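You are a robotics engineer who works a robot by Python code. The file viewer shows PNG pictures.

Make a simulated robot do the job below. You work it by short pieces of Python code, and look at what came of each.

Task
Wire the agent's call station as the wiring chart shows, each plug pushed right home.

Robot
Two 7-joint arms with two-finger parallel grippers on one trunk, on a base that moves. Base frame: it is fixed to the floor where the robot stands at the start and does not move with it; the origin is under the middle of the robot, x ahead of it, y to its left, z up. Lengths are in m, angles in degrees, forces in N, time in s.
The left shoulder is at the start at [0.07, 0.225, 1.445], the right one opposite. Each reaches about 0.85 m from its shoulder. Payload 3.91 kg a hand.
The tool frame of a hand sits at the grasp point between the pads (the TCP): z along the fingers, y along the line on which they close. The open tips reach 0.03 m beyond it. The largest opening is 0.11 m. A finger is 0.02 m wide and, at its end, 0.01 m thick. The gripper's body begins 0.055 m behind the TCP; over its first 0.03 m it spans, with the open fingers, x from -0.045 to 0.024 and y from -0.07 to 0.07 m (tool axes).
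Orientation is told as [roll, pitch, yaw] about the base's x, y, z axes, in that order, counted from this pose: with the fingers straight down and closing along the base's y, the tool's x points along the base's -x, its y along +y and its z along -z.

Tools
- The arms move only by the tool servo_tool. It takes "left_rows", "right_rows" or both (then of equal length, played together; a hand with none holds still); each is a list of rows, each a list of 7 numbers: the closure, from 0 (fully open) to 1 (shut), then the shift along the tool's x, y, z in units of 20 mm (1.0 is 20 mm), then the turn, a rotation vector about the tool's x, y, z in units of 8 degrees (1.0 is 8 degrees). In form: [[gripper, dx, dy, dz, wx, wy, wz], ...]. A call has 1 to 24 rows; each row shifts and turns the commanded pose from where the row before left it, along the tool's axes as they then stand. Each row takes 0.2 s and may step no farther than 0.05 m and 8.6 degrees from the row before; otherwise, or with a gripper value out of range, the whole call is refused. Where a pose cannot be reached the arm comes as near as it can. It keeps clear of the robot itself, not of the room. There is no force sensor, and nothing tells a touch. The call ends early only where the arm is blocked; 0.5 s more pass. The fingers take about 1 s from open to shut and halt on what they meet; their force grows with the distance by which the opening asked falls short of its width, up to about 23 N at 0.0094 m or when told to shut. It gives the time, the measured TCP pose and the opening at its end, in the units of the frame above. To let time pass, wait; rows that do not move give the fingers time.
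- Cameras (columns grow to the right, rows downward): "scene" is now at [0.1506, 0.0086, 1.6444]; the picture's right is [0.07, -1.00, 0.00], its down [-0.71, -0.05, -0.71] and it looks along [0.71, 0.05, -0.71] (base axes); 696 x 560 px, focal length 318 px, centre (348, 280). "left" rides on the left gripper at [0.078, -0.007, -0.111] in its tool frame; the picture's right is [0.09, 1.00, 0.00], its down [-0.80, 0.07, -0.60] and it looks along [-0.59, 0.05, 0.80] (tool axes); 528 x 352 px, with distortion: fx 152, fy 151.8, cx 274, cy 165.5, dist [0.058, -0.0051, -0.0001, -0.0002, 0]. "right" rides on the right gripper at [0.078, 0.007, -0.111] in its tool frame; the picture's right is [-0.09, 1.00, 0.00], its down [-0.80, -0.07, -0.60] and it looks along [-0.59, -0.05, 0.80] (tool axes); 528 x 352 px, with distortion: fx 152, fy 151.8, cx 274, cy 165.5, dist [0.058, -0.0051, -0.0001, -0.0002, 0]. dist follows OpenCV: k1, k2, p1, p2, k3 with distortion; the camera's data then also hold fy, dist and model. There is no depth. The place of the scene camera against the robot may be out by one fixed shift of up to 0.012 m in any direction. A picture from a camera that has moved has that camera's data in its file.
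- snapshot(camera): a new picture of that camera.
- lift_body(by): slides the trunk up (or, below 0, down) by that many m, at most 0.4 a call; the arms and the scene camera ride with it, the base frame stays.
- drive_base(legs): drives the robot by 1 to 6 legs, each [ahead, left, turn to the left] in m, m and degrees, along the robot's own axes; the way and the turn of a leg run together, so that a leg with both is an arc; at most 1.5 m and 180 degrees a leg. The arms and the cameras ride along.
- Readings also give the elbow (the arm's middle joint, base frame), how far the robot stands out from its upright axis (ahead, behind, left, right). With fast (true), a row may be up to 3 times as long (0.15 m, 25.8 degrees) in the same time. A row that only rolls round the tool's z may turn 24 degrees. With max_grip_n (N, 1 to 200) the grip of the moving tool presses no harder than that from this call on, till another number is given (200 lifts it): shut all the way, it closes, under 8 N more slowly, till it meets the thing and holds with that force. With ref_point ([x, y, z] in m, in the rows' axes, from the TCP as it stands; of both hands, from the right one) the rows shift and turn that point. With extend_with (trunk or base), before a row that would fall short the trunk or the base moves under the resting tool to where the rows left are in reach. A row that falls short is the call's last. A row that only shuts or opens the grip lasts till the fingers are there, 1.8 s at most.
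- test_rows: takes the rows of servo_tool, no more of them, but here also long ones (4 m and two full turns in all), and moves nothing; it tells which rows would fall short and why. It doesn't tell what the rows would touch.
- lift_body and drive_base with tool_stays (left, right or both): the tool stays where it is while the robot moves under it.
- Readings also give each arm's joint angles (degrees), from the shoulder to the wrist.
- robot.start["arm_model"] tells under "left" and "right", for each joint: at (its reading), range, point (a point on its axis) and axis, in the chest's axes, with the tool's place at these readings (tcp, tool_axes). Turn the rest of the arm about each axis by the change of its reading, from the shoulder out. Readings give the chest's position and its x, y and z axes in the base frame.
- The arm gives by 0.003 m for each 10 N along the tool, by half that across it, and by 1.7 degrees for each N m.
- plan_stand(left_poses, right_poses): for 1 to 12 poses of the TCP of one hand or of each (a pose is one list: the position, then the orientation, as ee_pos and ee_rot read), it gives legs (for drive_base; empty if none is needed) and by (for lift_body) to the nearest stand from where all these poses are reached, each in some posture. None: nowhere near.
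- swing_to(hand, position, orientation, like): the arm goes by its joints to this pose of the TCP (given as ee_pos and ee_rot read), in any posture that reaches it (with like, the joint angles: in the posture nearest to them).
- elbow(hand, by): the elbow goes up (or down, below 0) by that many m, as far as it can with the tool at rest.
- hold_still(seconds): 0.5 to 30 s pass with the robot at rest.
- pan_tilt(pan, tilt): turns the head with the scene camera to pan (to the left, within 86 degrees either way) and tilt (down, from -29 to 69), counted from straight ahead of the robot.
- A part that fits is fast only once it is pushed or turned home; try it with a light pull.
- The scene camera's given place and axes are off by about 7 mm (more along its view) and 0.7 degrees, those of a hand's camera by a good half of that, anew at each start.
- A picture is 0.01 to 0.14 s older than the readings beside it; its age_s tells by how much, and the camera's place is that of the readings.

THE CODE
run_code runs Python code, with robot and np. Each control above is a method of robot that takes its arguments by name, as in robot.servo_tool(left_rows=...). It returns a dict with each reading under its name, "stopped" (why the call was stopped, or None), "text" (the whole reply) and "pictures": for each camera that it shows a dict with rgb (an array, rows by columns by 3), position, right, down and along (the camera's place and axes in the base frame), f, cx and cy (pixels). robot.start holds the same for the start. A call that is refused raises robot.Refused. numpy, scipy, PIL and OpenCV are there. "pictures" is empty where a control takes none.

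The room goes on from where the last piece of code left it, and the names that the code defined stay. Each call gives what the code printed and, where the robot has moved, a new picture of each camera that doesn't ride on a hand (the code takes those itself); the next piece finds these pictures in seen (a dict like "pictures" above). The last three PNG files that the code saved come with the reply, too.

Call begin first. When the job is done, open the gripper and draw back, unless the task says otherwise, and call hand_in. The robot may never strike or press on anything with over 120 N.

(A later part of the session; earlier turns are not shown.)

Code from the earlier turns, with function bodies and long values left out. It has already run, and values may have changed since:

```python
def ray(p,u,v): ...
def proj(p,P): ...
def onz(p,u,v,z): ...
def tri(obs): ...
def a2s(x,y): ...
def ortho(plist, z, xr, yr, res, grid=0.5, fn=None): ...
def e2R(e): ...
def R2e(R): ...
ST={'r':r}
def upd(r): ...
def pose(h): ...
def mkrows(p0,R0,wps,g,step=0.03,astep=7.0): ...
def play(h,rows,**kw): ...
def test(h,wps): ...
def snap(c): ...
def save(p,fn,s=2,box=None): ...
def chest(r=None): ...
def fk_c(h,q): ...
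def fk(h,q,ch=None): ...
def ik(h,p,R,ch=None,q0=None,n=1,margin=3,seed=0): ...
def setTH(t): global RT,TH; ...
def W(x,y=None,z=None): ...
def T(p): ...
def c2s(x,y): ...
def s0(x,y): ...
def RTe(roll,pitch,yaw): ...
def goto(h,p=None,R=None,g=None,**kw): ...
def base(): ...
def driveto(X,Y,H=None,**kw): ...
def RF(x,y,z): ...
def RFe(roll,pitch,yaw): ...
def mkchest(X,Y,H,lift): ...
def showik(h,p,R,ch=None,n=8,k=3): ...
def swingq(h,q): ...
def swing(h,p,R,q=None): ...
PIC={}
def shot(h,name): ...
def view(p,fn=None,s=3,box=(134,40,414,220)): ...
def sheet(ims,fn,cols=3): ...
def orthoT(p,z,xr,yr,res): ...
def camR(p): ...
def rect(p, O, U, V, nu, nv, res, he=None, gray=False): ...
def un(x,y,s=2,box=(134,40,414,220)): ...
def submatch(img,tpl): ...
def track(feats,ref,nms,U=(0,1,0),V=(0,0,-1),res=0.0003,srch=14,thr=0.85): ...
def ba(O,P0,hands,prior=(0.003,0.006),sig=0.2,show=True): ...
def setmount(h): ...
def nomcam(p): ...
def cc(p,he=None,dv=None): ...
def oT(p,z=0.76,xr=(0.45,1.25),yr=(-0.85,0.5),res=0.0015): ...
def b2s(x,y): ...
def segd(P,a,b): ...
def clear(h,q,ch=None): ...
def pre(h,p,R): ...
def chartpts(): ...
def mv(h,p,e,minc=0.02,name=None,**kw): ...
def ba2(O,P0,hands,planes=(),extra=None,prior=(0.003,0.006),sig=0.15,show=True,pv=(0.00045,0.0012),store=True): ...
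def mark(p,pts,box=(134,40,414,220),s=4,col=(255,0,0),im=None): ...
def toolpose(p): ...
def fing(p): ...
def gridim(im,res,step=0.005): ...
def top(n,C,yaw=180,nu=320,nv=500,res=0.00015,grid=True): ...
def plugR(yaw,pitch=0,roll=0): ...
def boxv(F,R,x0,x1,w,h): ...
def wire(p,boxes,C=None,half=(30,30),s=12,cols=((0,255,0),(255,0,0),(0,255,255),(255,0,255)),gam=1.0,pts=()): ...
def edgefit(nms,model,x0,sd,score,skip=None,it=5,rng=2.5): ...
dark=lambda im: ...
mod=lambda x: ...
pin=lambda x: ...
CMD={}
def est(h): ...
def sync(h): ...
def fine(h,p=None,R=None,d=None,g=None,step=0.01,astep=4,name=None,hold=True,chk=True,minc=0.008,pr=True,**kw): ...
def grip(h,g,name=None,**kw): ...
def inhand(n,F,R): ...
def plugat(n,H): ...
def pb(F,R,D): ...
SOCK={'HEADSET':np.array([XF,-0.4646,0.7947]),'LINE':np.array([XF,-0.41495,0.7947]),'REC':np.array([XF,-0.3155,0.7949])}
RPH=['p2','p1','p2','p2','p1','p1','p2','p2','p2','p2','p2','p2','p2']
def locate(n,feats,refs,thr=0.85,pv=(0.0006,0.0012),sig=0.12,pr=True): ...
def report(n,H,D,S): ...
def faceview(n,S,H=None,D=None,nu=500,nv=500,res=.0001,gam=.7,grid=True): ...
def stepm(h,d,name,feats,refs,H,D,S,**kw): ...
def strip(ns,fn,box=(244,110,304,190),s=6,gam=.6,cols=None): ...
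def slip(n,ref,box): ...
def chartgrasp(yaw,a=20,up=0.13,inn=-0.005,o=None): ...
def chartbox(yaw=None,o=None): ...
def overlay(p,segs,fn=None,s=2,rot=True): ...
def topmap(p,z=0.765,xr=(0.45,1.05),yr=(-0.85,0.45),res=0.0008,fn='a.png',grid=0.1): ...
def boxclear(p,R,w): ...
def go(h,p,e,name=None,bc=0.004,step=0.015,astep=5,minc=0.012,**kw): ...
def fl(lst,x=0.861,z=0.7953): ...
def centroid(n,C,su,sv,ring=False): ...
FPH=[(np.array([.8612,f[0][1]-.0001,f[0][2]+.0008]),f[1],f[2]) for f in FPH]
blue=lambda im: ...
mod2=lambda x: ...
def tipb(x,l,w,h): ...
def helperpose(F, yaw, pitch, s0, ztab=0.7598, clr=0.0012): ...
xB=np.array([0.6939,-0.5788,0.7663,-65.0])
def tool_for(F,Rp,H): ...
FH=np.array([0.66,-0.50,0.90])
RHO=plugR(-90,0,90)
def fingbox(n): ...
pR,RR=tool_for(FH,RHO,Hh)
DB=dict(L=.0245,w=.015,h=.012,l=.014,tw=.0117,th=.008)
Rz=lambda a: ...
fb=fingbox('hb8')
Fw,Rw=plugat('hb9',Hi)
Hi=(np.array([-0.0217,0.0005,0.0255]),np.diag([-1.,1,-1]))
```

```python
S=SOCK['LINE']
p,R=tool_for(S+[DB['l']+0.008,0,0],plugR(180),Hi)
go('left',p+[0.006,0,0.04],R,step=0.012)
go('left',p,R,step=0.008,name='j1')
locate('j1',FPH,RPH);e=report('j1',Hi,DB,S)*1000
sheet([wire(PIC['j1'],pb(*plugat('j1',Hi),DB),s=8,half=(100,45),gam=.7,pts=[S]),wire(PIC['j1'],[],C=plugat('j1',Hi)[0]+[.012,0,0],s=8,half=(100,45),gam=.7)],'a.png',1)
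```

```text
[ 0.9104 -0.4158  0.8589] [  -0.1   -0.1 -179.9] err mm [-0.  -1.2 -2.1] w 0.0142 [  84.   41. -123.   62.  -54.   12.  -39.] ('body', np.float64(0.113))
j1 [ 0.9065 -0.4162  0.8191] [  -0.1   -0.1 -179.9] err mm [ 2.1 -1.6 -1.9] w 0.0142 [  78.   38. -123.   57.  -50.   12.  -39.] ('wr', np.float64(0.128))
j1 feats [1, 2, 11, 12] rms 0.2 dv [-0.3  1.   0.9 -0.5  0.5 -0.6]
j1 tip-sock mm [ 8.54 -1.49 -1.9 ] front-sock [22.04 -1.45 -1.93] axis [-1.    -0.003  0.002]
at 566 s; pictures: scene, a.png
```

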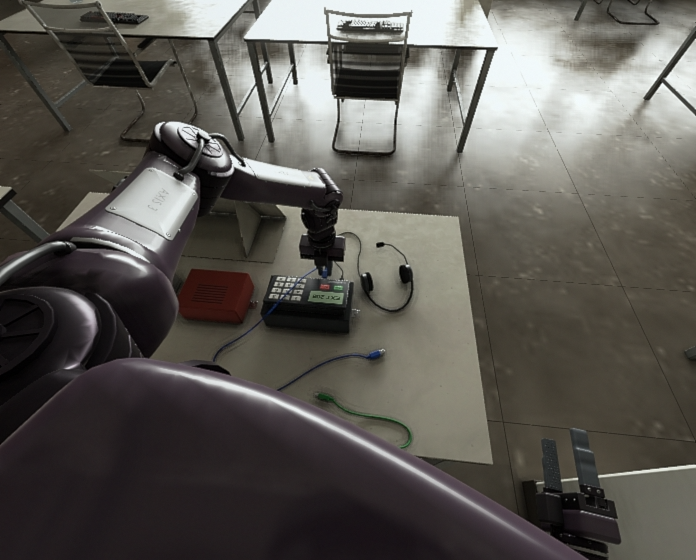

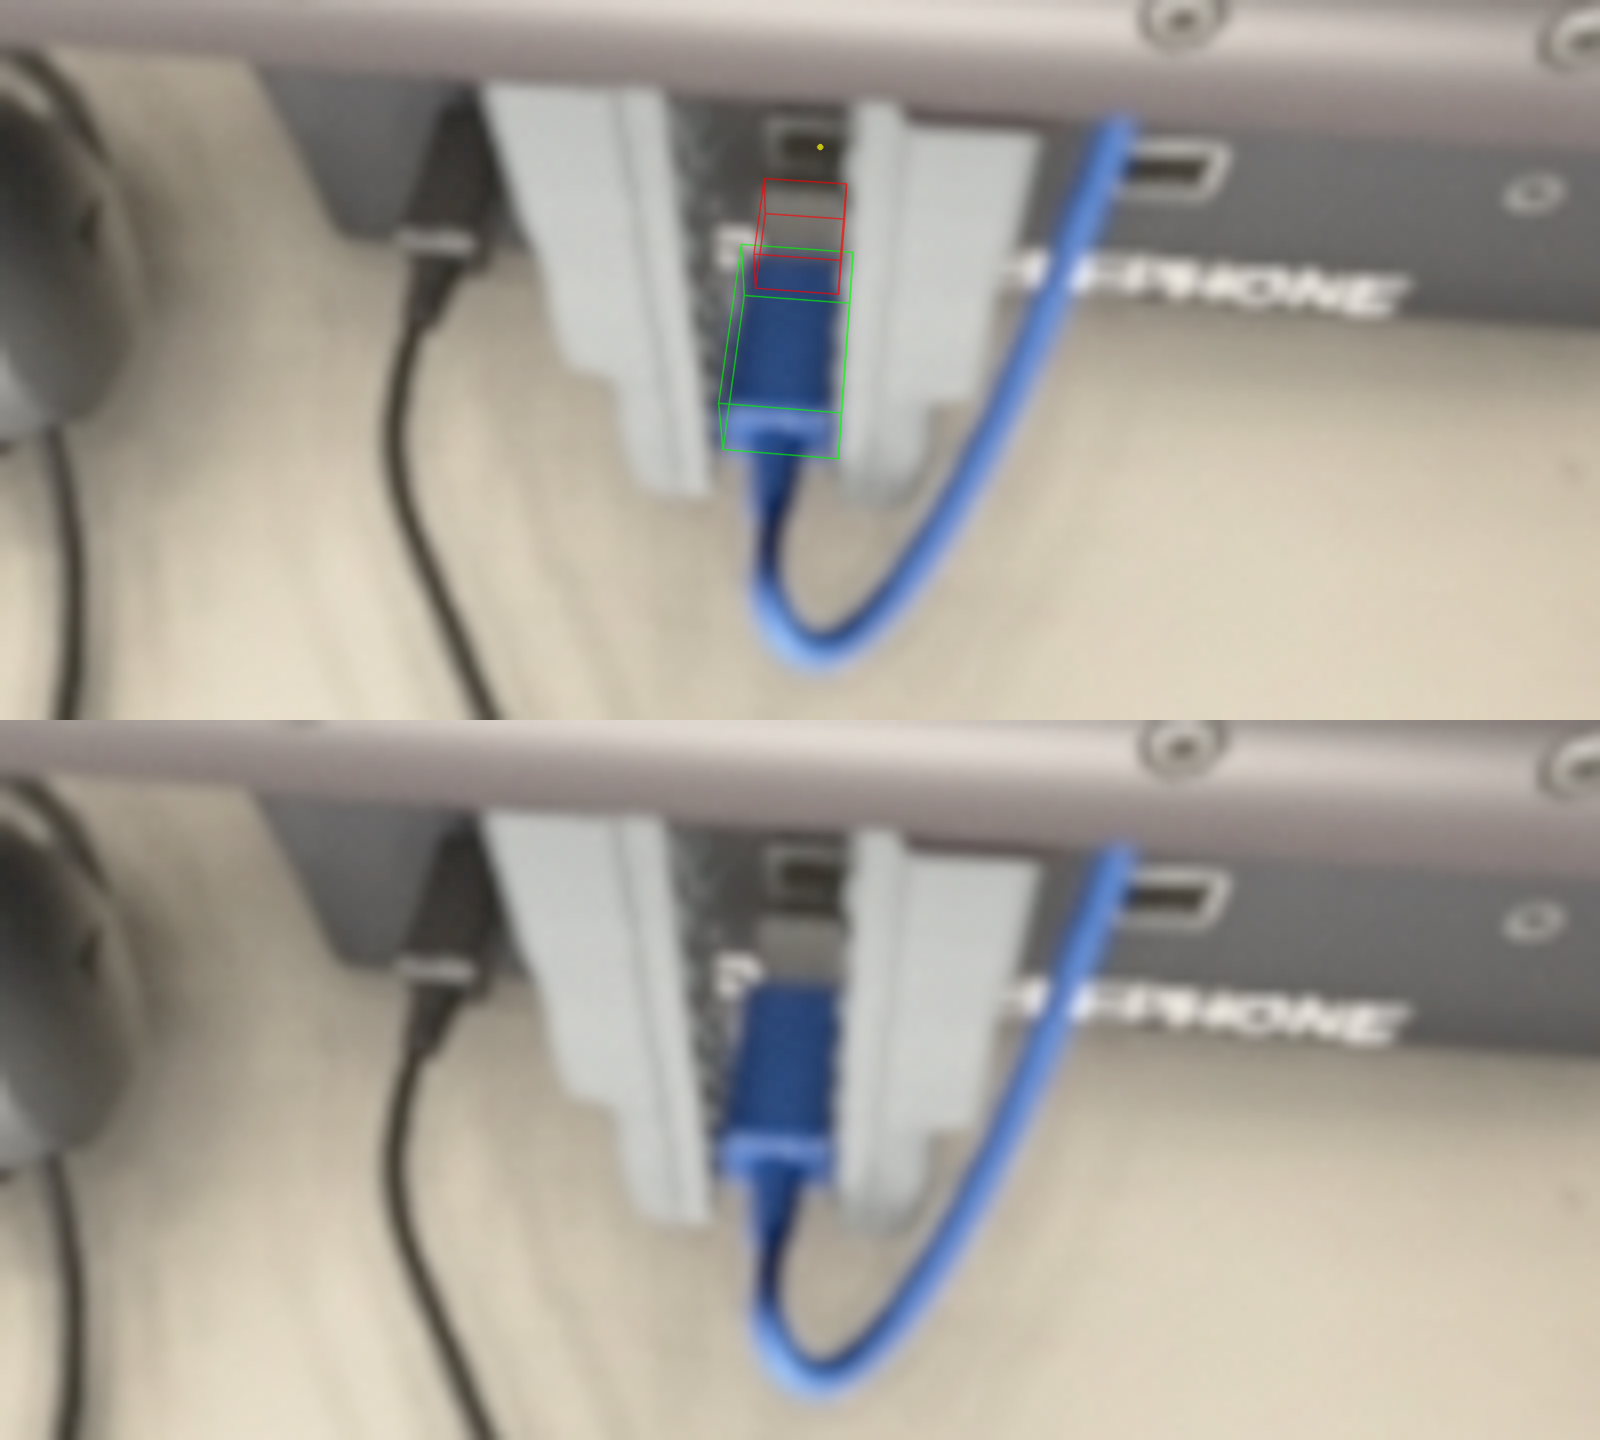

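```python
C0=SOCK['LINE']
FP2=[(C0+[0,dy,dz],su,sv) for dy,dz,su,sv in [(.056,0,.014,.018),(.0997,0,.014,.014),(.0997,.018,.034,.012),(.058,-.026,.022,.012),(.082,-.026,.026,.012),(.072,-.026,.026,.012),(.055,.018,.016,.012)]];RP2=['p1','p2','p1','p2','p2','p2','p1']
Hi=(np.array([-0.0217,0.0007,0.0255]),np.diag([-1.,1,-1]))
e=stepm('left',[-4,1.6,1.9],'j2',FP2,RP2,Hi,DB,S)
e=stepm('left',[1.5-e[0],-e[1]*.8,-e[2]*.8],'j3',FP2,RP2,Hi,DB,S)
strip(['j1','j2','j3'],'a.png',s=9)
```

```text
j2 [ 0.9015 -0.4146  0.8215] [  -0.1   -0.1 -179.9] err mm [ 1.1 -1.6 -1.4] w 0.0142 [  79.   39. -125.   59.  -49.   12.  -38.] ('wr', np.float64(0.128))
j2 feats [0, 1, 3, 4, 5] rms 0.07 dv [0.  0.1 0.2 0.1 0.3 0.1]
j2 tip-sock mm [ 4.93 -0.31  0.45] front-sock [18.43 -0.28  0.44] axis [-1.    -0.002  0.001]
    cmd-actual mm [-1.   1.7  1.5]
j3 [ 0.8977 -0.4136  0.8205] [  -0.1   -0.1 -179.9] err mm [ 0.7 -0.9 -2. ] w 0.0142 [  79.   40. -125.   60.  -49.   12.  -38.] ('wr', np.float64(0.129))
j3 feats [0, 1, 3, 4, 5] rms 0.1 dv [-0.  -0.   0.8 -0.4  0.4 -0. ]
j3 tip-sock mm [ 0.74  0.63 -0.97] front-sock [14.24  0.66 -1.  ] axis [-1.    -0.002  0.002]
    cmd-actual mm [-0.2  1.   2.6]
at 568 s; pictures: scene, a.png
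```

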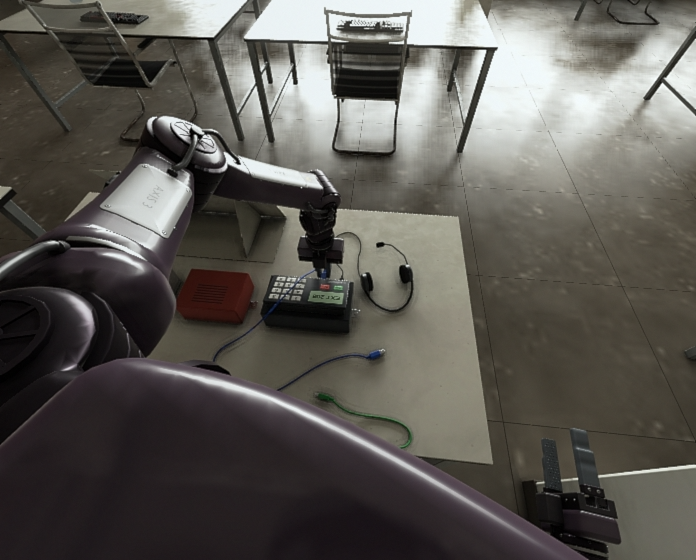

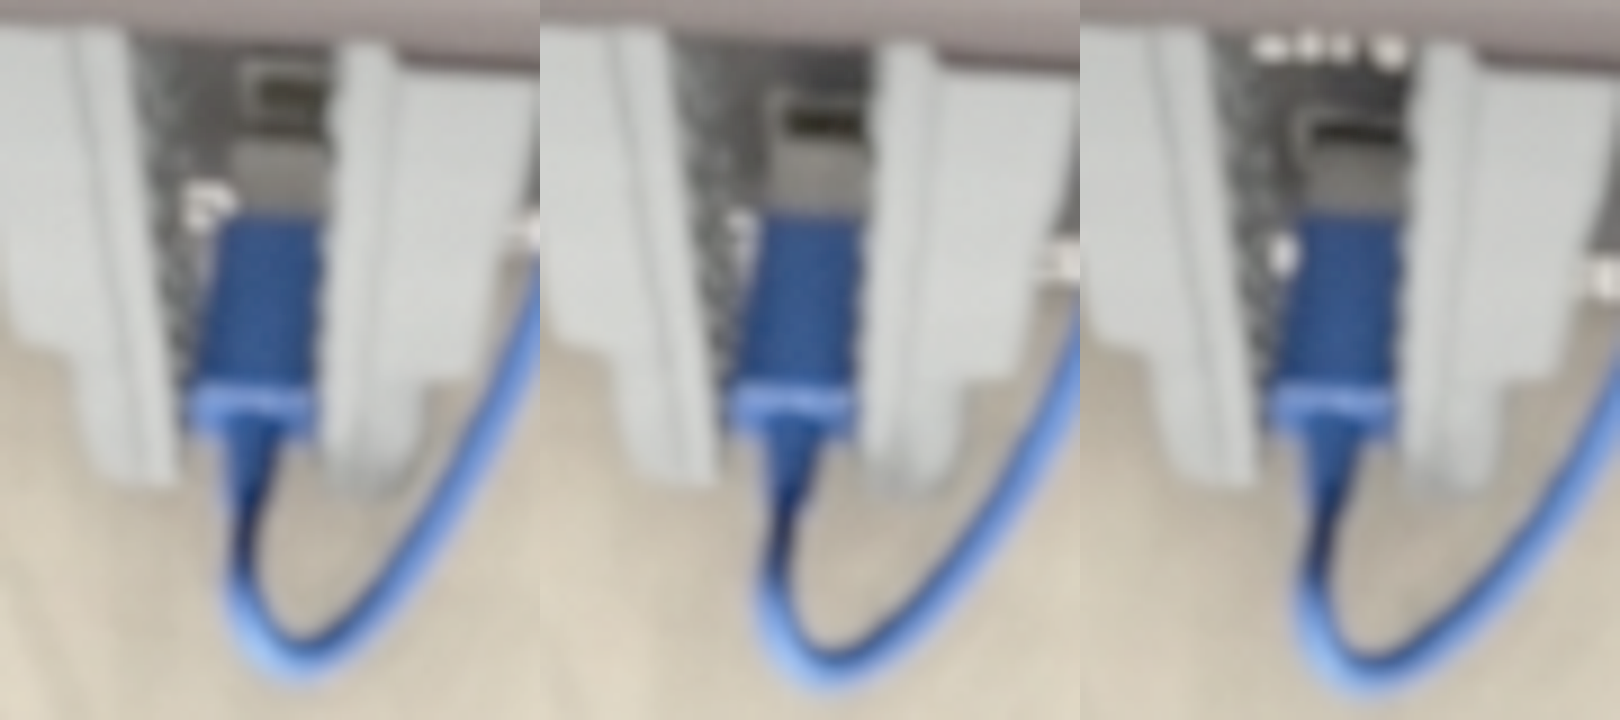

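```python
def push(h,pref,k0,steps,feats,refs,H,D,S,ref,box,base_lag,maxlag=6,maxslip=.7):
    ns=[]
    for k,d in enumerate(steps):
        n=f'{pref}{k0+k}';fine(h,d=np.array(d)/1000,name=n,step=0.002,pr=False);O=locate(n,feats,refs,pr=False);ns.append(n)
        F,R=plugat(n,H);lag=base_lag-(CMD[h][0]-toolpose(PIC[n])[0])[0]*1000;sl=slip(n,ref,box)
        print(n,'nf',len(O or []),'front-sock',((F-S)*1000).round(2),'axis',R[1:,0].round(3),'lag %.1f'%lag,'slip',[float(s) for s in sl],'w',ST['r'][h+'_gripper_width'])
        if lag>maxlag or abs(sl[1])>maxslip: break
    return ns
SB=(271,140,284,152)
ns=push('left','j',4,[[-1,-0.3,0.5],[-2.5,0,0],[-2.5,0,0]],FP2,RP2,Hi,DB,S,'j2',SB,-0.7,maxlag=3)
strip(ns,'a.png',s=9)
```

```text
j4 nf 6 front-sock [13.99  0.29  1.1 ] axis [-0.002  0.001] lag 0.2 slip [-0.05999999865889549, -0.0, 1.0] w 0.0142
j5 nf 7 front-sock [11.1   0.21  0.34] axis [-0.003 -0.002] lag -0.2 slip [-0.07999999821186066, -0.019999999552965164, 1.0] w 0.0142
j6 nf 7 front-sock [10.    0.    0.12] axis [-0.003 -0.001] lag 1.2 slip [-0.03999999910593033, -0.029999999329447746, 0.99] w 0.0142
at 572 s; pictures: scene, a.png
```

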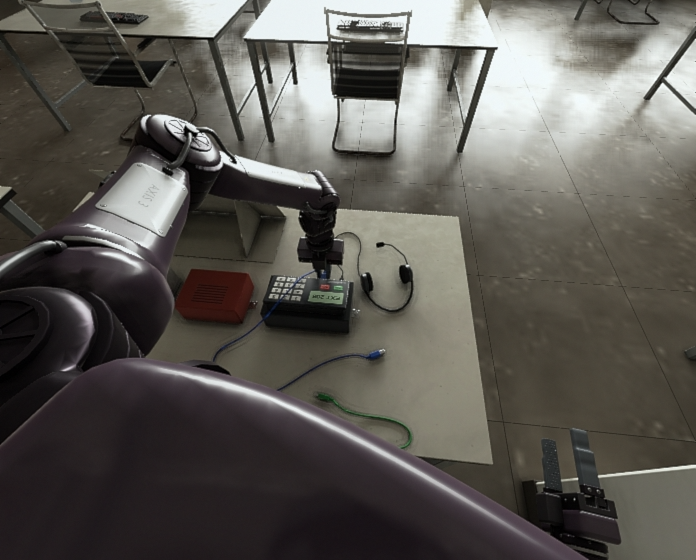

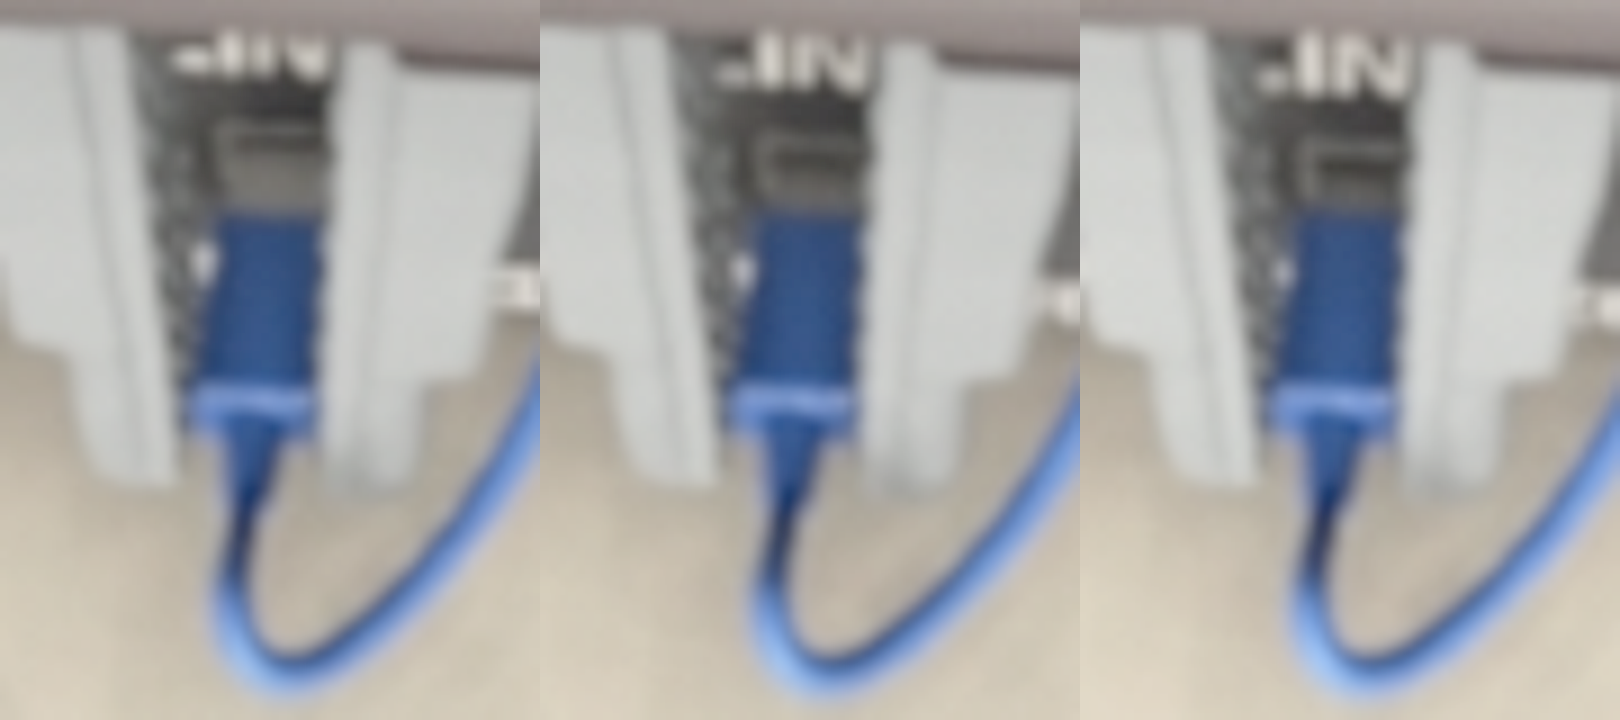

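```python
ns=push('left','j',7,[[-2,0,0]]*8,FP2,RP2,Hi,DB,S,'j2',SB,-0.7,maxlag=6.3)
strip(ns[-4:],'a.png',s=7)
```

```text
j7 nf 7 front-sock [ 7.49 -0.07  0.39] axis [-0.004 -0.003] lag 0.6 slip [-0.05999999865889549, -0.03999999910593033, 0.99] w 0.0142
j8 nf 7 front-sock [ 6.45 -0.01  0.08] axis [-0.004 -0.004] lag 1.6 slip [-0.07000000029802322, -0.03999999910593033, 0.99] w 0.0142
j9 nf 7 front-sock [ 6.29 -0.13  0.4 ] axis [-0.004 -0.008] lag 3.3 slip [-0.03999999910593033, -0.03999999910593033, 0.99] w 0.0142
j10 nf 7 front-sock [ 5.42 -0.27  0.45] axis [-0.003 -0.01 ] lag 4.4 slip [-0.05000000074505806, -0.07000000029802322, 0.99] w 0.0142
j11 nf 6 front-sock [ 4.65 -0.14  0.33] axis [-0.005 -0.014] lag 5.5 slip [-0.10000000149011612, -0.05000000074505806, 0.99] w 0.0142
j12 nf 7 front-sock [ 1.35 -0.23  0.53] axis [-0.005 -0.012] lag 4.3 slip [-0.07000000029802322, -0.03999999910593033, 0.99] w 0.0142
j13 nf 6 front-sock [ 0.09 -0.09  0.19] axis [-0.005 -0.014] lag 4.9 slip [-0.029999999329447746, -0.05000000074505806, 0.98] w 0.0142
j14 nf 6 front-sock [-0.06 -0.05  0.15] axis [-0.005 -0.019] lag 6.7 slip [-0.07000000029802322, -0.05999999865889549, 0.98] w 0.0142
at 579 s; pictures: scene, a.png
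```

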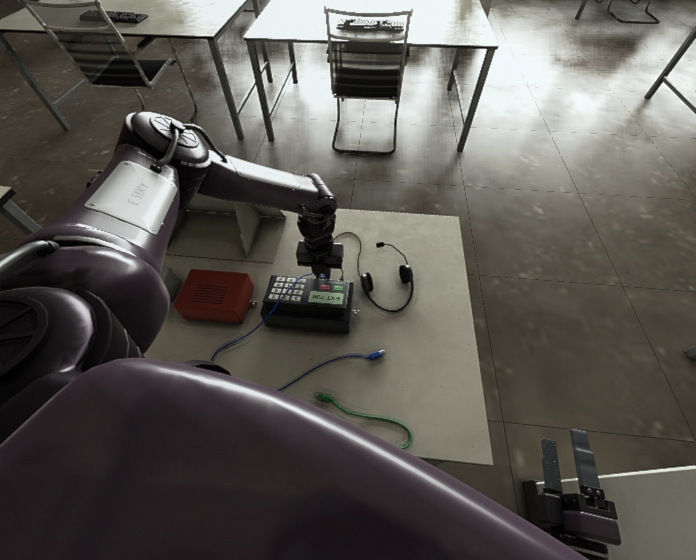

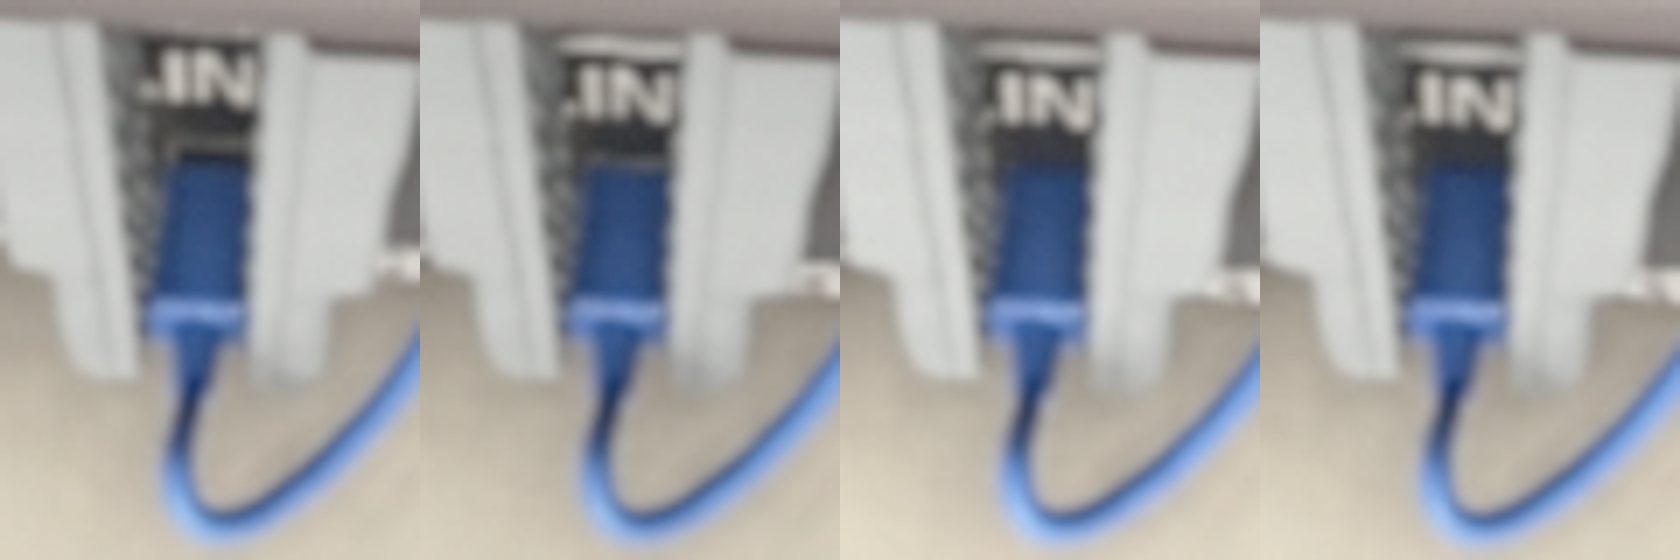

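```python
ns=push('left','j',15,[[-1,0,0],[7.5,0,0],[1.8,0,0],[-6.5,0,0],[4.7,0,0]],FP2,RP2,Hi,DB,S,'j2',SB,-0.7,maxlag=10)
grip('left',0.77,name='j20')
fine('left',d=[0.002,0,0.035],name='j21',step=0.008)
go('left',[0.905,-0.425,0.89],(0,-10,180),name='j22')
for n in ['j21','j22']:locate(n,FP2,RP2)
B=pb(S,plugR(180),DB)[:1]
sheet([wire(PIC[n],B,s=8,half=(56,46),gam=.6) for n in ['j21','j22']],'a.png',2)
```

```text
j15 nf 6 front-sock [-0.04 -0.07  0.2 ] axis [-0.005 -0.019] lag 7.7 slip [-0.05999999865889549, -0.07999999821186066, 0.98] w 0.0142
j16 nf 6 front-sock [ 0.2  -0.19  0.3 ] axis [-0.004 -0.006] lag 0.8 slip [-0.10999999940395355, -0.07000000029802322, 0.98] w 0.0142
j17 nf 6 front-sock [ 0.01 -0.11  0.12] axis [-0.002 -0.001] lag -1.1 slip [-0.07999999821186066, -0.09000000357627869, 0.98] w 0.0142
j18 nf 6 front-sock [-0.02 -0.13  0.03] axis [-0.003 -0.012] lag 5.1 slip [-0.07999999821186066, -0.07999999821186066, 0.98] w 0.0142
j19 nf 6 front-sock [ 0.08 -0.16  0.27] axis [-0.002 -0.004] lag 0.7 slip [-0.019999999552965164, -0.019999999552965164, 0.99] w 0.0142
j20 [ 0.8822 -0.414   0.8209] err mm [ 0.7 -1.  -2.1] w 0.025
j21 [ 0.8862 -0.4144  0.8559] [   0.1   -0.1 -179.9] err mm [ 2.7 -1.3 -2.1] w 0.025 [  84.   45. -123.   70.  -53.    8.  -36.] ('body', np.float64(0.133))
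j22 [ 0.9057 -0.4261  0.888 ] [   0.1  -10.  -180. ] err mm [ 0.7 -1.1 -2. ] w 0.025 [  86.   35. -125.   52.  -64.   26.  -44.] ('body', np.float64(0.104))
j21 feats [1, 2, 3, 4, 5, 6] rms 0.1 dv [ 0.1  0.6  0.5 -0.7  0.5 -0.3]
j22 feats [1, 2, 3, 5, 6] rms 0.06 dv [ 0.4  0.2  0.2 -0.2  0.3 -0.2]
at 591 s; pictures: scene, a.png
```

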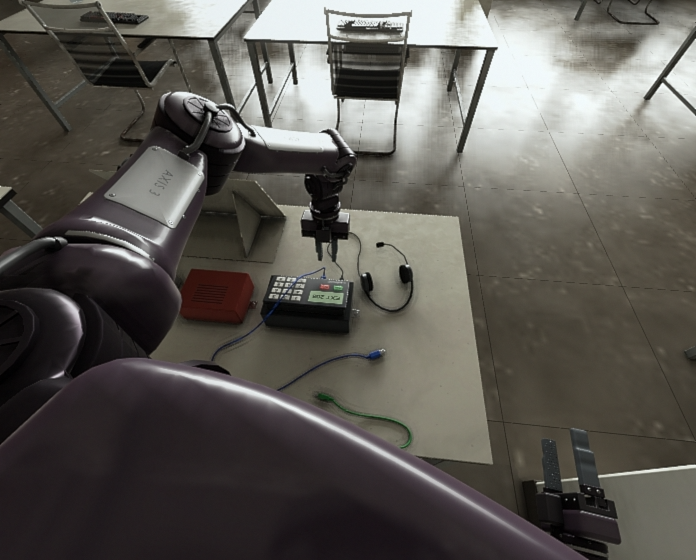

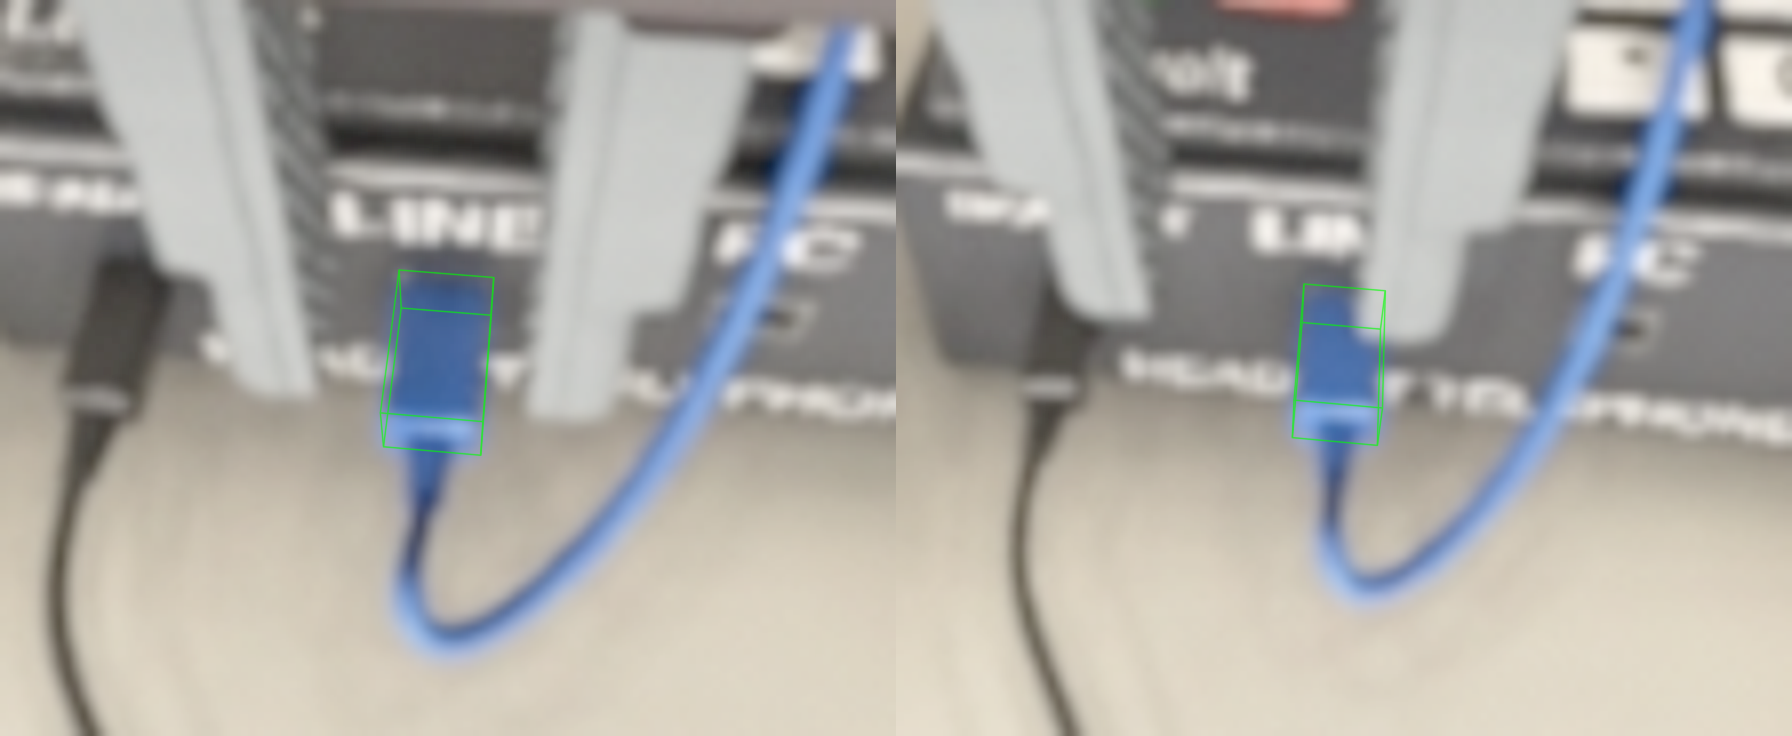

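```python
go('left',[0.89,-0.43,0.935],(0,0,180),step=0.015)
go('left',[0.72,-0.45,0.94],(0,0,-115),step=0.025,astep=6,g=0.7)
driveto(0.24,-0.45,0)
sync('left');sync('right');print(CMD['left'][0],CMD['right'][0])
r=upd(robot.pan_tilt(pan=0,tilt=60))
go('left',[0.62,-0.28,0.94],(0,0,-90),step=0.03)
grip('right',0.74)
RB_=plugR(xB[3]);pH,RH=helperpose(xB[:3],xB[3],-18,-0.0115,clr=0.0008)
go('right',[0.69,-0.63,0.88],RH,step=0.025,astep=6)
go('right',pH+[0,-0.01,0.04],e2R([0,-25,105]),name='ha0')
go('right',pH+[0,0,0.02],RH,name='ha1')
DS=dict(L=.0245,w=.012,h=.015,l=.0135,tw=.008,th=.0117)
sheet([wire(PIC[n],pb(xB[:3],RB_,DS),s=9,half=(45,42),gam=.8) for n in ['ha0','ha1']],'a.png',2)
```

```text
[ 0.8888 -0.4315  0.9335] [   0.1   -0.1 -179.9] err mm [-1.2 -1.5 -1.5] w 0.025 [  94.   48. -121.   77.  -63.    9.  -35.] ('body', np.float64(0.123))
 [ 0.7225 -0.4526  0.9397] [   0.    -0.1 -114.9] err mm [ 2.5 -2.6 -0.3] w 0.0329 [  89.   61. -112.  115.  -69.  -10.   52.] ('cam', np.float64(0.247))
base [ 0.2419 -0.4508  0.    ]
[ 0.6301 -0.1913  0.9394] [ 0.5849 -0.6663  0.9398]
 [ 0.6204 -0.2799  0.9413] [ -0.   0. -90.] err mm [0.4 0.1 1.3] w 0.0329 [  86.   46. -109.  116.  -71.  -12.   68.] ('body', np.float64(0.278))
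 [ 0.5844 -0.6668  0.9404] err mm [-0.4 -0.6  0.6] w 0.0288
 [ 0.6899 -0.6294  0.8788] [  0.  -18.1 114.9] err mm [-0.1  0.6 -1.2] w 0.0288 [ 44.  41. -57.  83. -82. -14.   5.] ('body', np.float64(0.402))
ha0 [ 0.6966 -0.5951  0.8331] [  0.2 -25.1 105. ] err mm [-0.3  0.3  0.9] w 0.0288 [ 44.  38. -64.  76. -70.  -7.   8.] ('body', np.float64(0.39))
ha1 [ 0.6957 -0.5857  0.8137] [ -0.1 -18.  115. ] err mm [-1.2 -0.3  1.5] w 0.0288 [ 47.  33. -70.  72. -70. -13.   2.] ('body', np.float64(0.362))
at 611 s; pictures: scene, a.png
```

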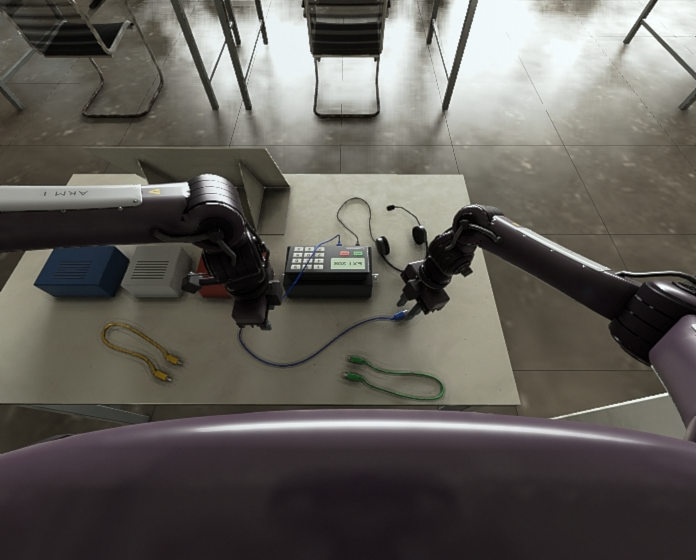

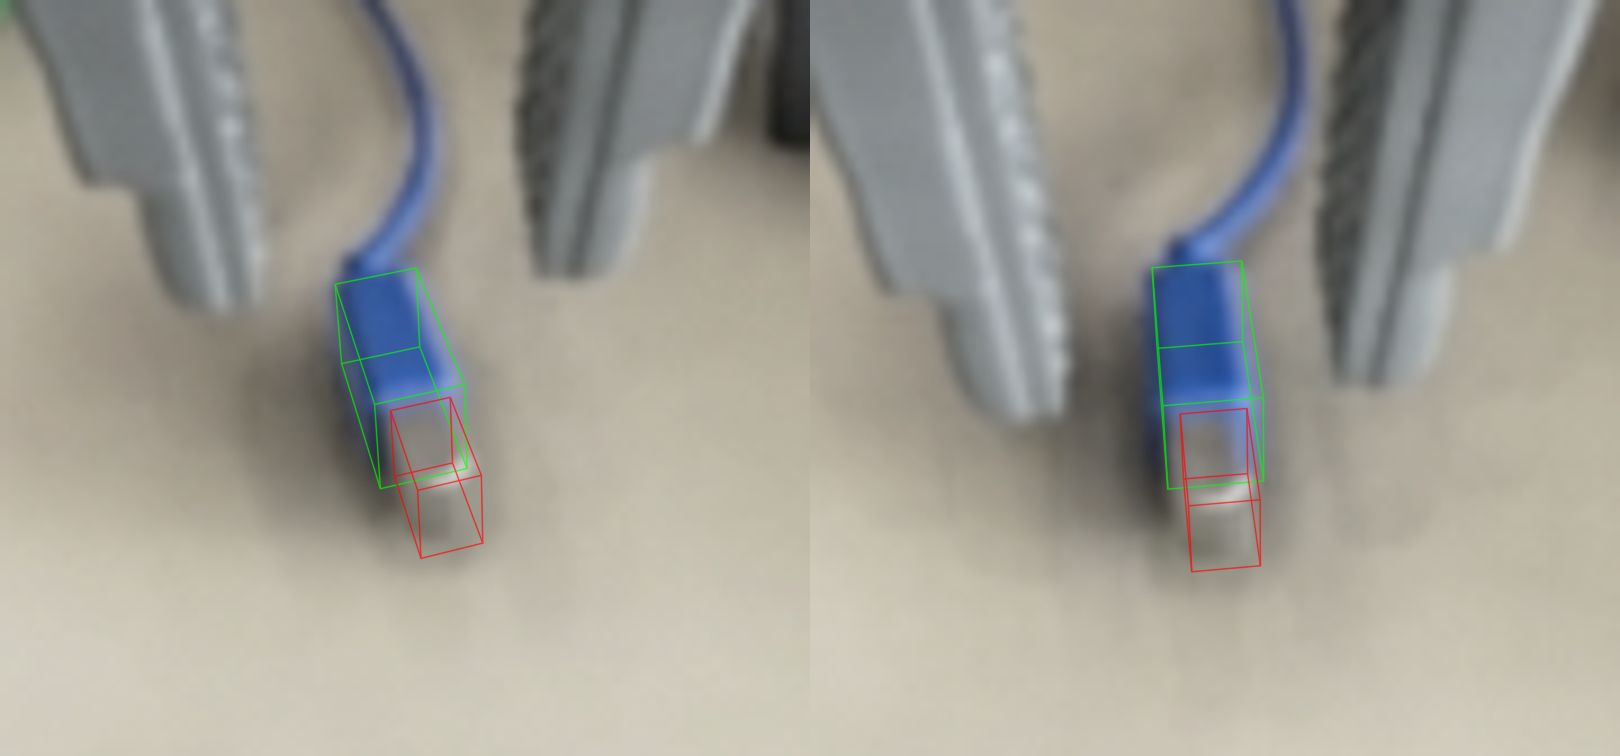

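```python
xB=np.array([0.6934,-0.5790,0.7670,-65.0])
go('right',pH+[0,0,-0.0005],RH,name='ha2',step=0.006)
grip('right',0.855);grip('right',1.0,name='ha3')
Hh=inhand('ha3',xB[:3],RB_);print(Hh[0])
fine('right',d=[0,0,0.015],name='ha4',step=0.004)
assert ST['r']['right_gripper_width']>0.008
Hh=(Hh[0]*[1,0,1],RH.T@RB_)
pR,RR=tool_for(FH,RHO,Hh)
go('right',[0.68,-0.55,0.89],RH,step=0.012,name='ha5')
go('right',pR,RR,step=0.012,astep=5,name='ha6')
Hi=(np.array([-0.0225,0,0.0235]),np.diag([-1.,1,-1]))
Fw,Rw=plugat('ha6',Hh);print(Fw,Rw[:,0])
pL,RL=tool_for(Fw,plugR(-90),Hi)
go('left',pL+[0,0.06,0.04],RL,step=0.025,name='hb0')
go('left',pL+[0,0.005,0.028],RL,name='hb2')
sheet([wire(PIC['ha4'],pb(*plugat('ha4',Hh),DS),s=8,half=(36,42),gam=.8)]+[wire(PIC[n],pb(Fw,Rw,DS),s=8,half=(36,42),gam=.8) for n in ['ha6','hb2']],'a.png',3)
```

```text
ha2 [ 0.6954 -0.5866  0.7926] [ -0.1 -18.  115. ] err mm [-1.6 -1.2  0.9] w 0.0288 [ 46.  32. -71.  68. -68. -13.  -1.] ('body', np.float64(0.356))
 [ 0.6954 -0.5864  0.7928] err mm [-1.5 -1.   1.1] w 0.0158
ha3 [ 0.6955 -0.5863  0.793 ] err mm [-1.4 -0.9  1.3] w 0.0112
[ 0.001  -0.0011  0.0271]
ha4 [ 0.6958 -0.5859  0.8071] [  0.  -18.1 115. ] err mm [-1.1 -0.5  0.4] w 0.0112 [ 46.  33. -70.  71. -70. -13.   1.] ('body', np.float64(0.36))
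ha5 [ 0.6785 -0.5498  0.8907] [ -0.  -18.1 115. ] err mm [-1.5  0.2  0.7] w 0.0112 [ 56.  36. -76.  88. -75. -10.  19.] ('body', np.float64(0.344))
ha6 [ 0.6337 -0.5085  0.9008] [-90.1   0.1 108. ] err mm [-0.3 -1.1  0.8] w 0.0112 [ 13.  33. -96.  91.  74.  -1. -56.] ('fing', np.float64(0.39))
[ 0.6597 -0.5011  0.9009] [-0.0001 -1.      0.0011]
hb0 [ 0.6609 -0.4161  0.966 ] [ -0.   0. -90.] err mm [1.2 2.5 1.6] w 0.0329 [  92.   18. -109.  100.  -71.   -2.   82.] ('body', np.float64(0.286))
hb2 [ 0.661  -0.4725  0.9529] [  0.    0.  -89.9] err mm [1.2 1.1 0.5] w 0.0329 [  89.    8. -108.   92.  -72.   -2.   84.] ('body', np.float64(0.316))
at 630 s; pictures: scene, a.png
```

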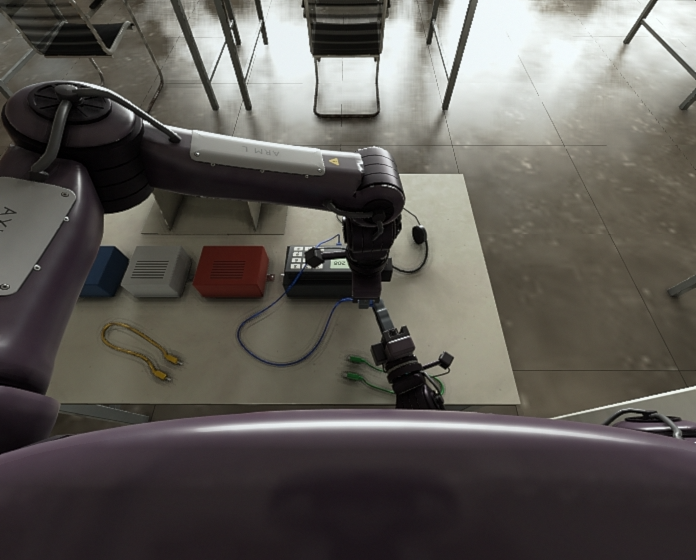

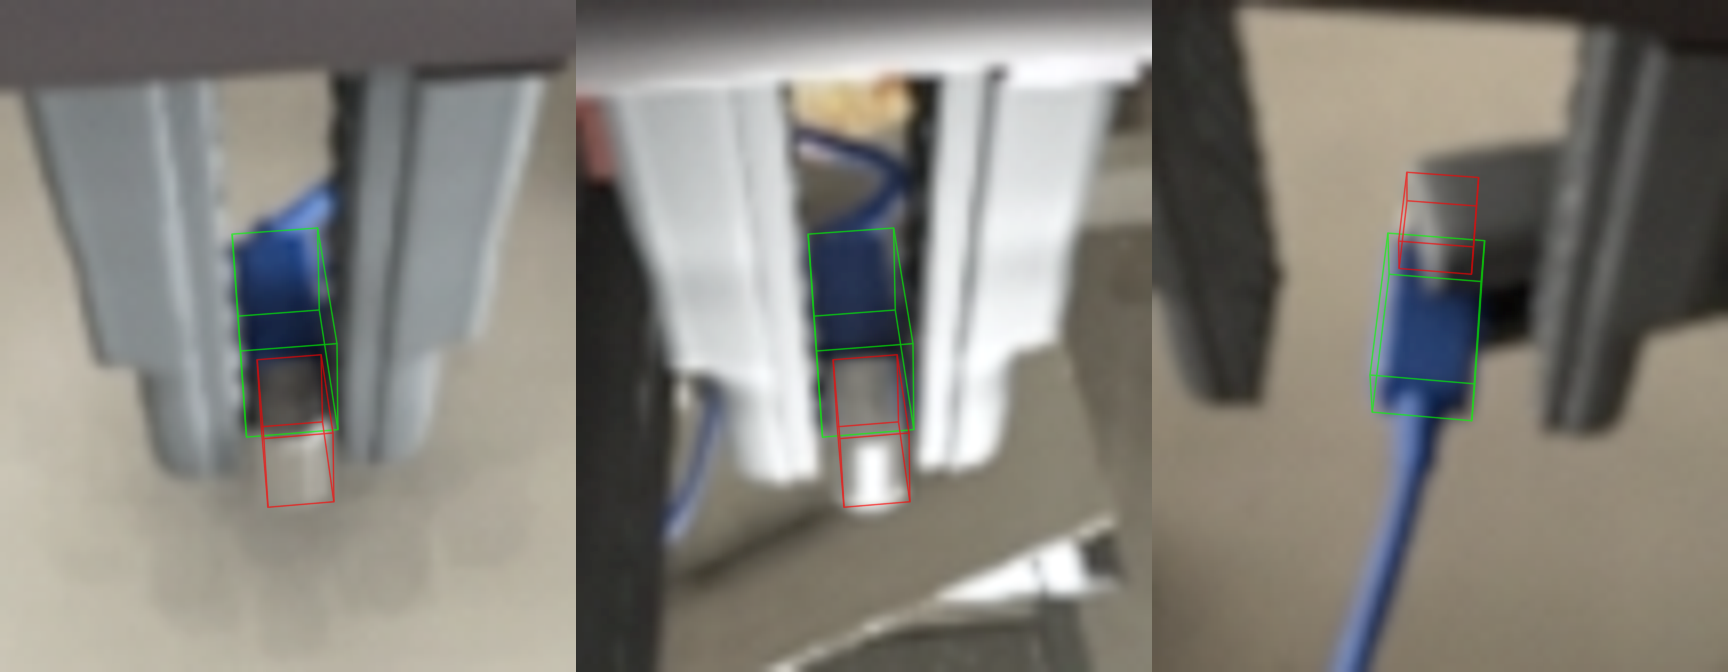

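```python
go('left',pL+[-0.0008,-0.0005,0.012],RL,step=0.005,name='hb3')
go('left',pL+[-0.0008,-0.0018,-0.0005],RL,step=0.004,name='hb4')
shot('right','ha7');print(inhand('hb4',*plugat('ha7',Hh))[0])
grip('left',0.83);grip('left',1.0,name='hb6');shot('right','ha8')
assert ST['r']['left_gripper_width']>0.012
grip('right',0.72,name='ha9')
p,R=CMD['right']
fine('right',p-R[:,2]*0.025,step=0.008,name='ha10');shot('left','hb7')
h0=inhand('hb6',*plugat('ha8',Hh))[0];print(h0)
Hi=(np.array([h0[0],0.0007,h0[2]]),np.diag([-1.,1,-1]))
Fw,Rw=plugat('hb7',Hi)
p,R=CMD['right'];R2=Rz(-24)@R
fine('right',p-R[:,2]*0.03,step=0.015,g=0.3)
fine('right',Fw-R2@[0.03,0,0.068],R2,step=0.012,name='hs0');shot('left','hb8')
Fw,Rw=plugat('hb8',Hi);fb=fingbox('hb8')
sheet([wire(PIC['hs0'],pb(Fw,Rw,DB)+fb[1:],s=12,half=(26,34),gam=.7),wire(PIC['ha10'],pb(Fw,Rw,DB)+fb[1:],s=12,half=(26,34),gam=.7),wire(PIC['hb8'],pb(Fw,Rw,DB),s=12,half=(26,34),gam=.7)],'a.png',3)
```

```text
hb3 [ 0.6584 -0.4781  0.9373] [ -0.    0.1 -90. ] err mm [-0.5  1.   0.9] w 0.0329 [  87.    6. -110.   89.  -70.   -3.   83.] ('body', np.float64(0.321))
hb4 [ 0.6606 -0.4806  0.9239] [ -0.1   0.  -89.9] err mm [ 1.6 -0.2 -0. ] w 0.0329 [  86.    5. -111.   87.  -69.   -3.   82.] ('body', np.float64(0.322))
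[-0.0197 -0.0021  0.0237]
 [ 0.6607 -0.4804  0.9242] err mm [ 1.7 -0.   0.3] w 0.0191
hb6 [ 0.6602 -0.4798  0.9238] err mm [ 1.3  0.6 -0.1] w 0.014
ha9 [ 0.6331 -0.5089  0.9004] err mm [-0.8 -1.4  0.4] w 0.0308
ha10 [ 0.6091 -0.516   0.9007] [-90.1  -0.1 107.9] err mm [-1.  -0.8  0.7] w 0.0308 [  5.  35. -90.  94.  72.   5. -60.] ('fing', np.float64(0.412))
[-0.0206 -0.0011  0.0235]
 [ 0.5807 -0.5253  0.8999] [-90.3  -0.1 107.9] err mm [-0.9 -0.9 -0.1] w 0.0773 [ -2.  36. -85.  96.  71.  10. -62.] ('fing', np.float64(0.439))
hs0 [ 0.5944 -0.4623  0.902 ] [-90.2   0.1  84.3] err mm [-1.1  0.5  1.6] w 0.0773 [-13.   5. -68.  80.  78.  15. -74.] ('fing', np.float64(0.401))
at 643 s; pictures: scene, a.png
```

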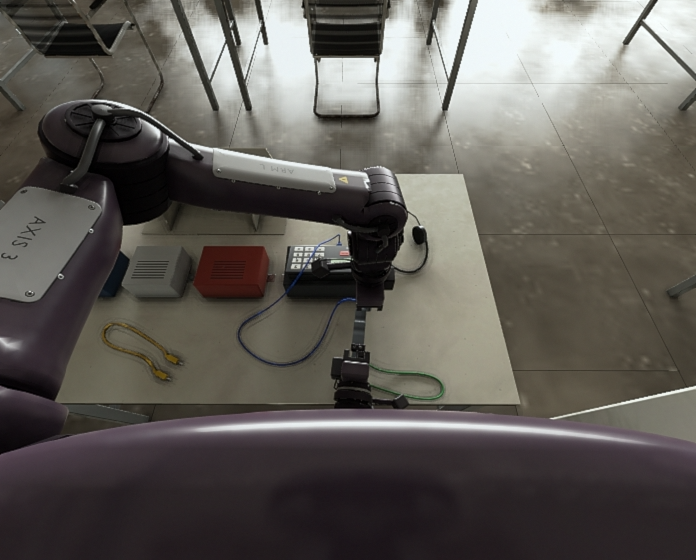

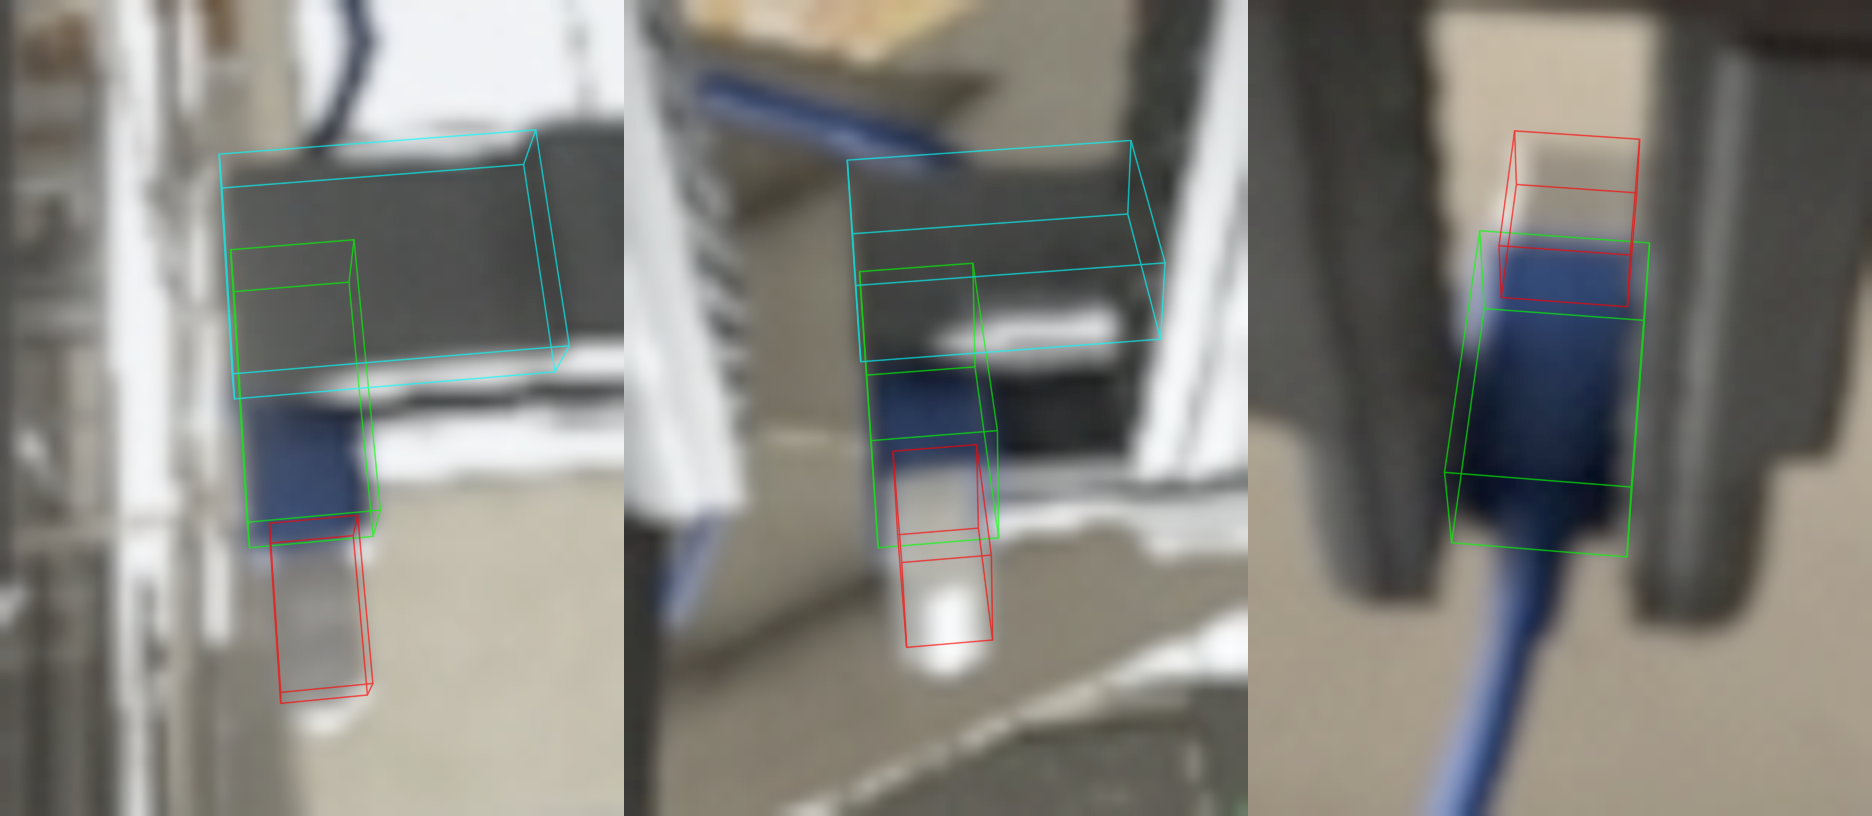

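```python
Hi=(np.array([-0.022,0.0007,0.024]),np.diag([-1.,1,-1]))
fine('right',pR+[-0.05,-0.16,0.04],RR,step=0.025)
go('left',[0.72,-0.44,0.945],(0,0,-120),step=0.012,astep=4)
driveto(0.25,-0.47,-25,tool_stays='left')
sync('left');sync('right')
r=upd(robot.pan_tilt(pan=35,tilt=55))
go('left',[0.83,-0.30,0.95],(0,8,-175),step=0.012,astep=4,name='k0')
driveto(0.25,-0.27,-25)
sync('left');print(CMD['left'][0],ST['r']['left_gripper_width'])
view(shot('left','k1'),'a.png',s=3,box=(4,0,524,200));
```

```text
[ 0.5843 -0.6696  0.9391] [-90.1  -0.1 108.1] err mm [ 0.3 -2.1 -0.9] w 0.0773 [-24.  58. -56. 110.  59.  19. -52.] ('fing', np.float64(0.544))
 [ 0.7227 -0.4388  0.946 ] [  -0.2   -0.1 -119.6] err mm [2.7 1.2 1. ] w 0.014 [  94.    8. -117.   83.  -64.    7.   46.] ('cam', np.float64(0.236))
base [  0.2466  -0.4692 -25.    ]
k0 [ 0.8292 -0.2988  0.9491] [   0.2    8.2 -174.7] err mm [-0.8  1.2 -0.9] w 0.014 [  98.   70. -122.  101.  -61.   -8.  -31.] ('cam', np.float64(0.098))
base [  0.2601  -0.264  -25.2   ]
[ 0.8373 -0.098   0.9498] 0.014
at 662 s; pictures: scene, a.png
```

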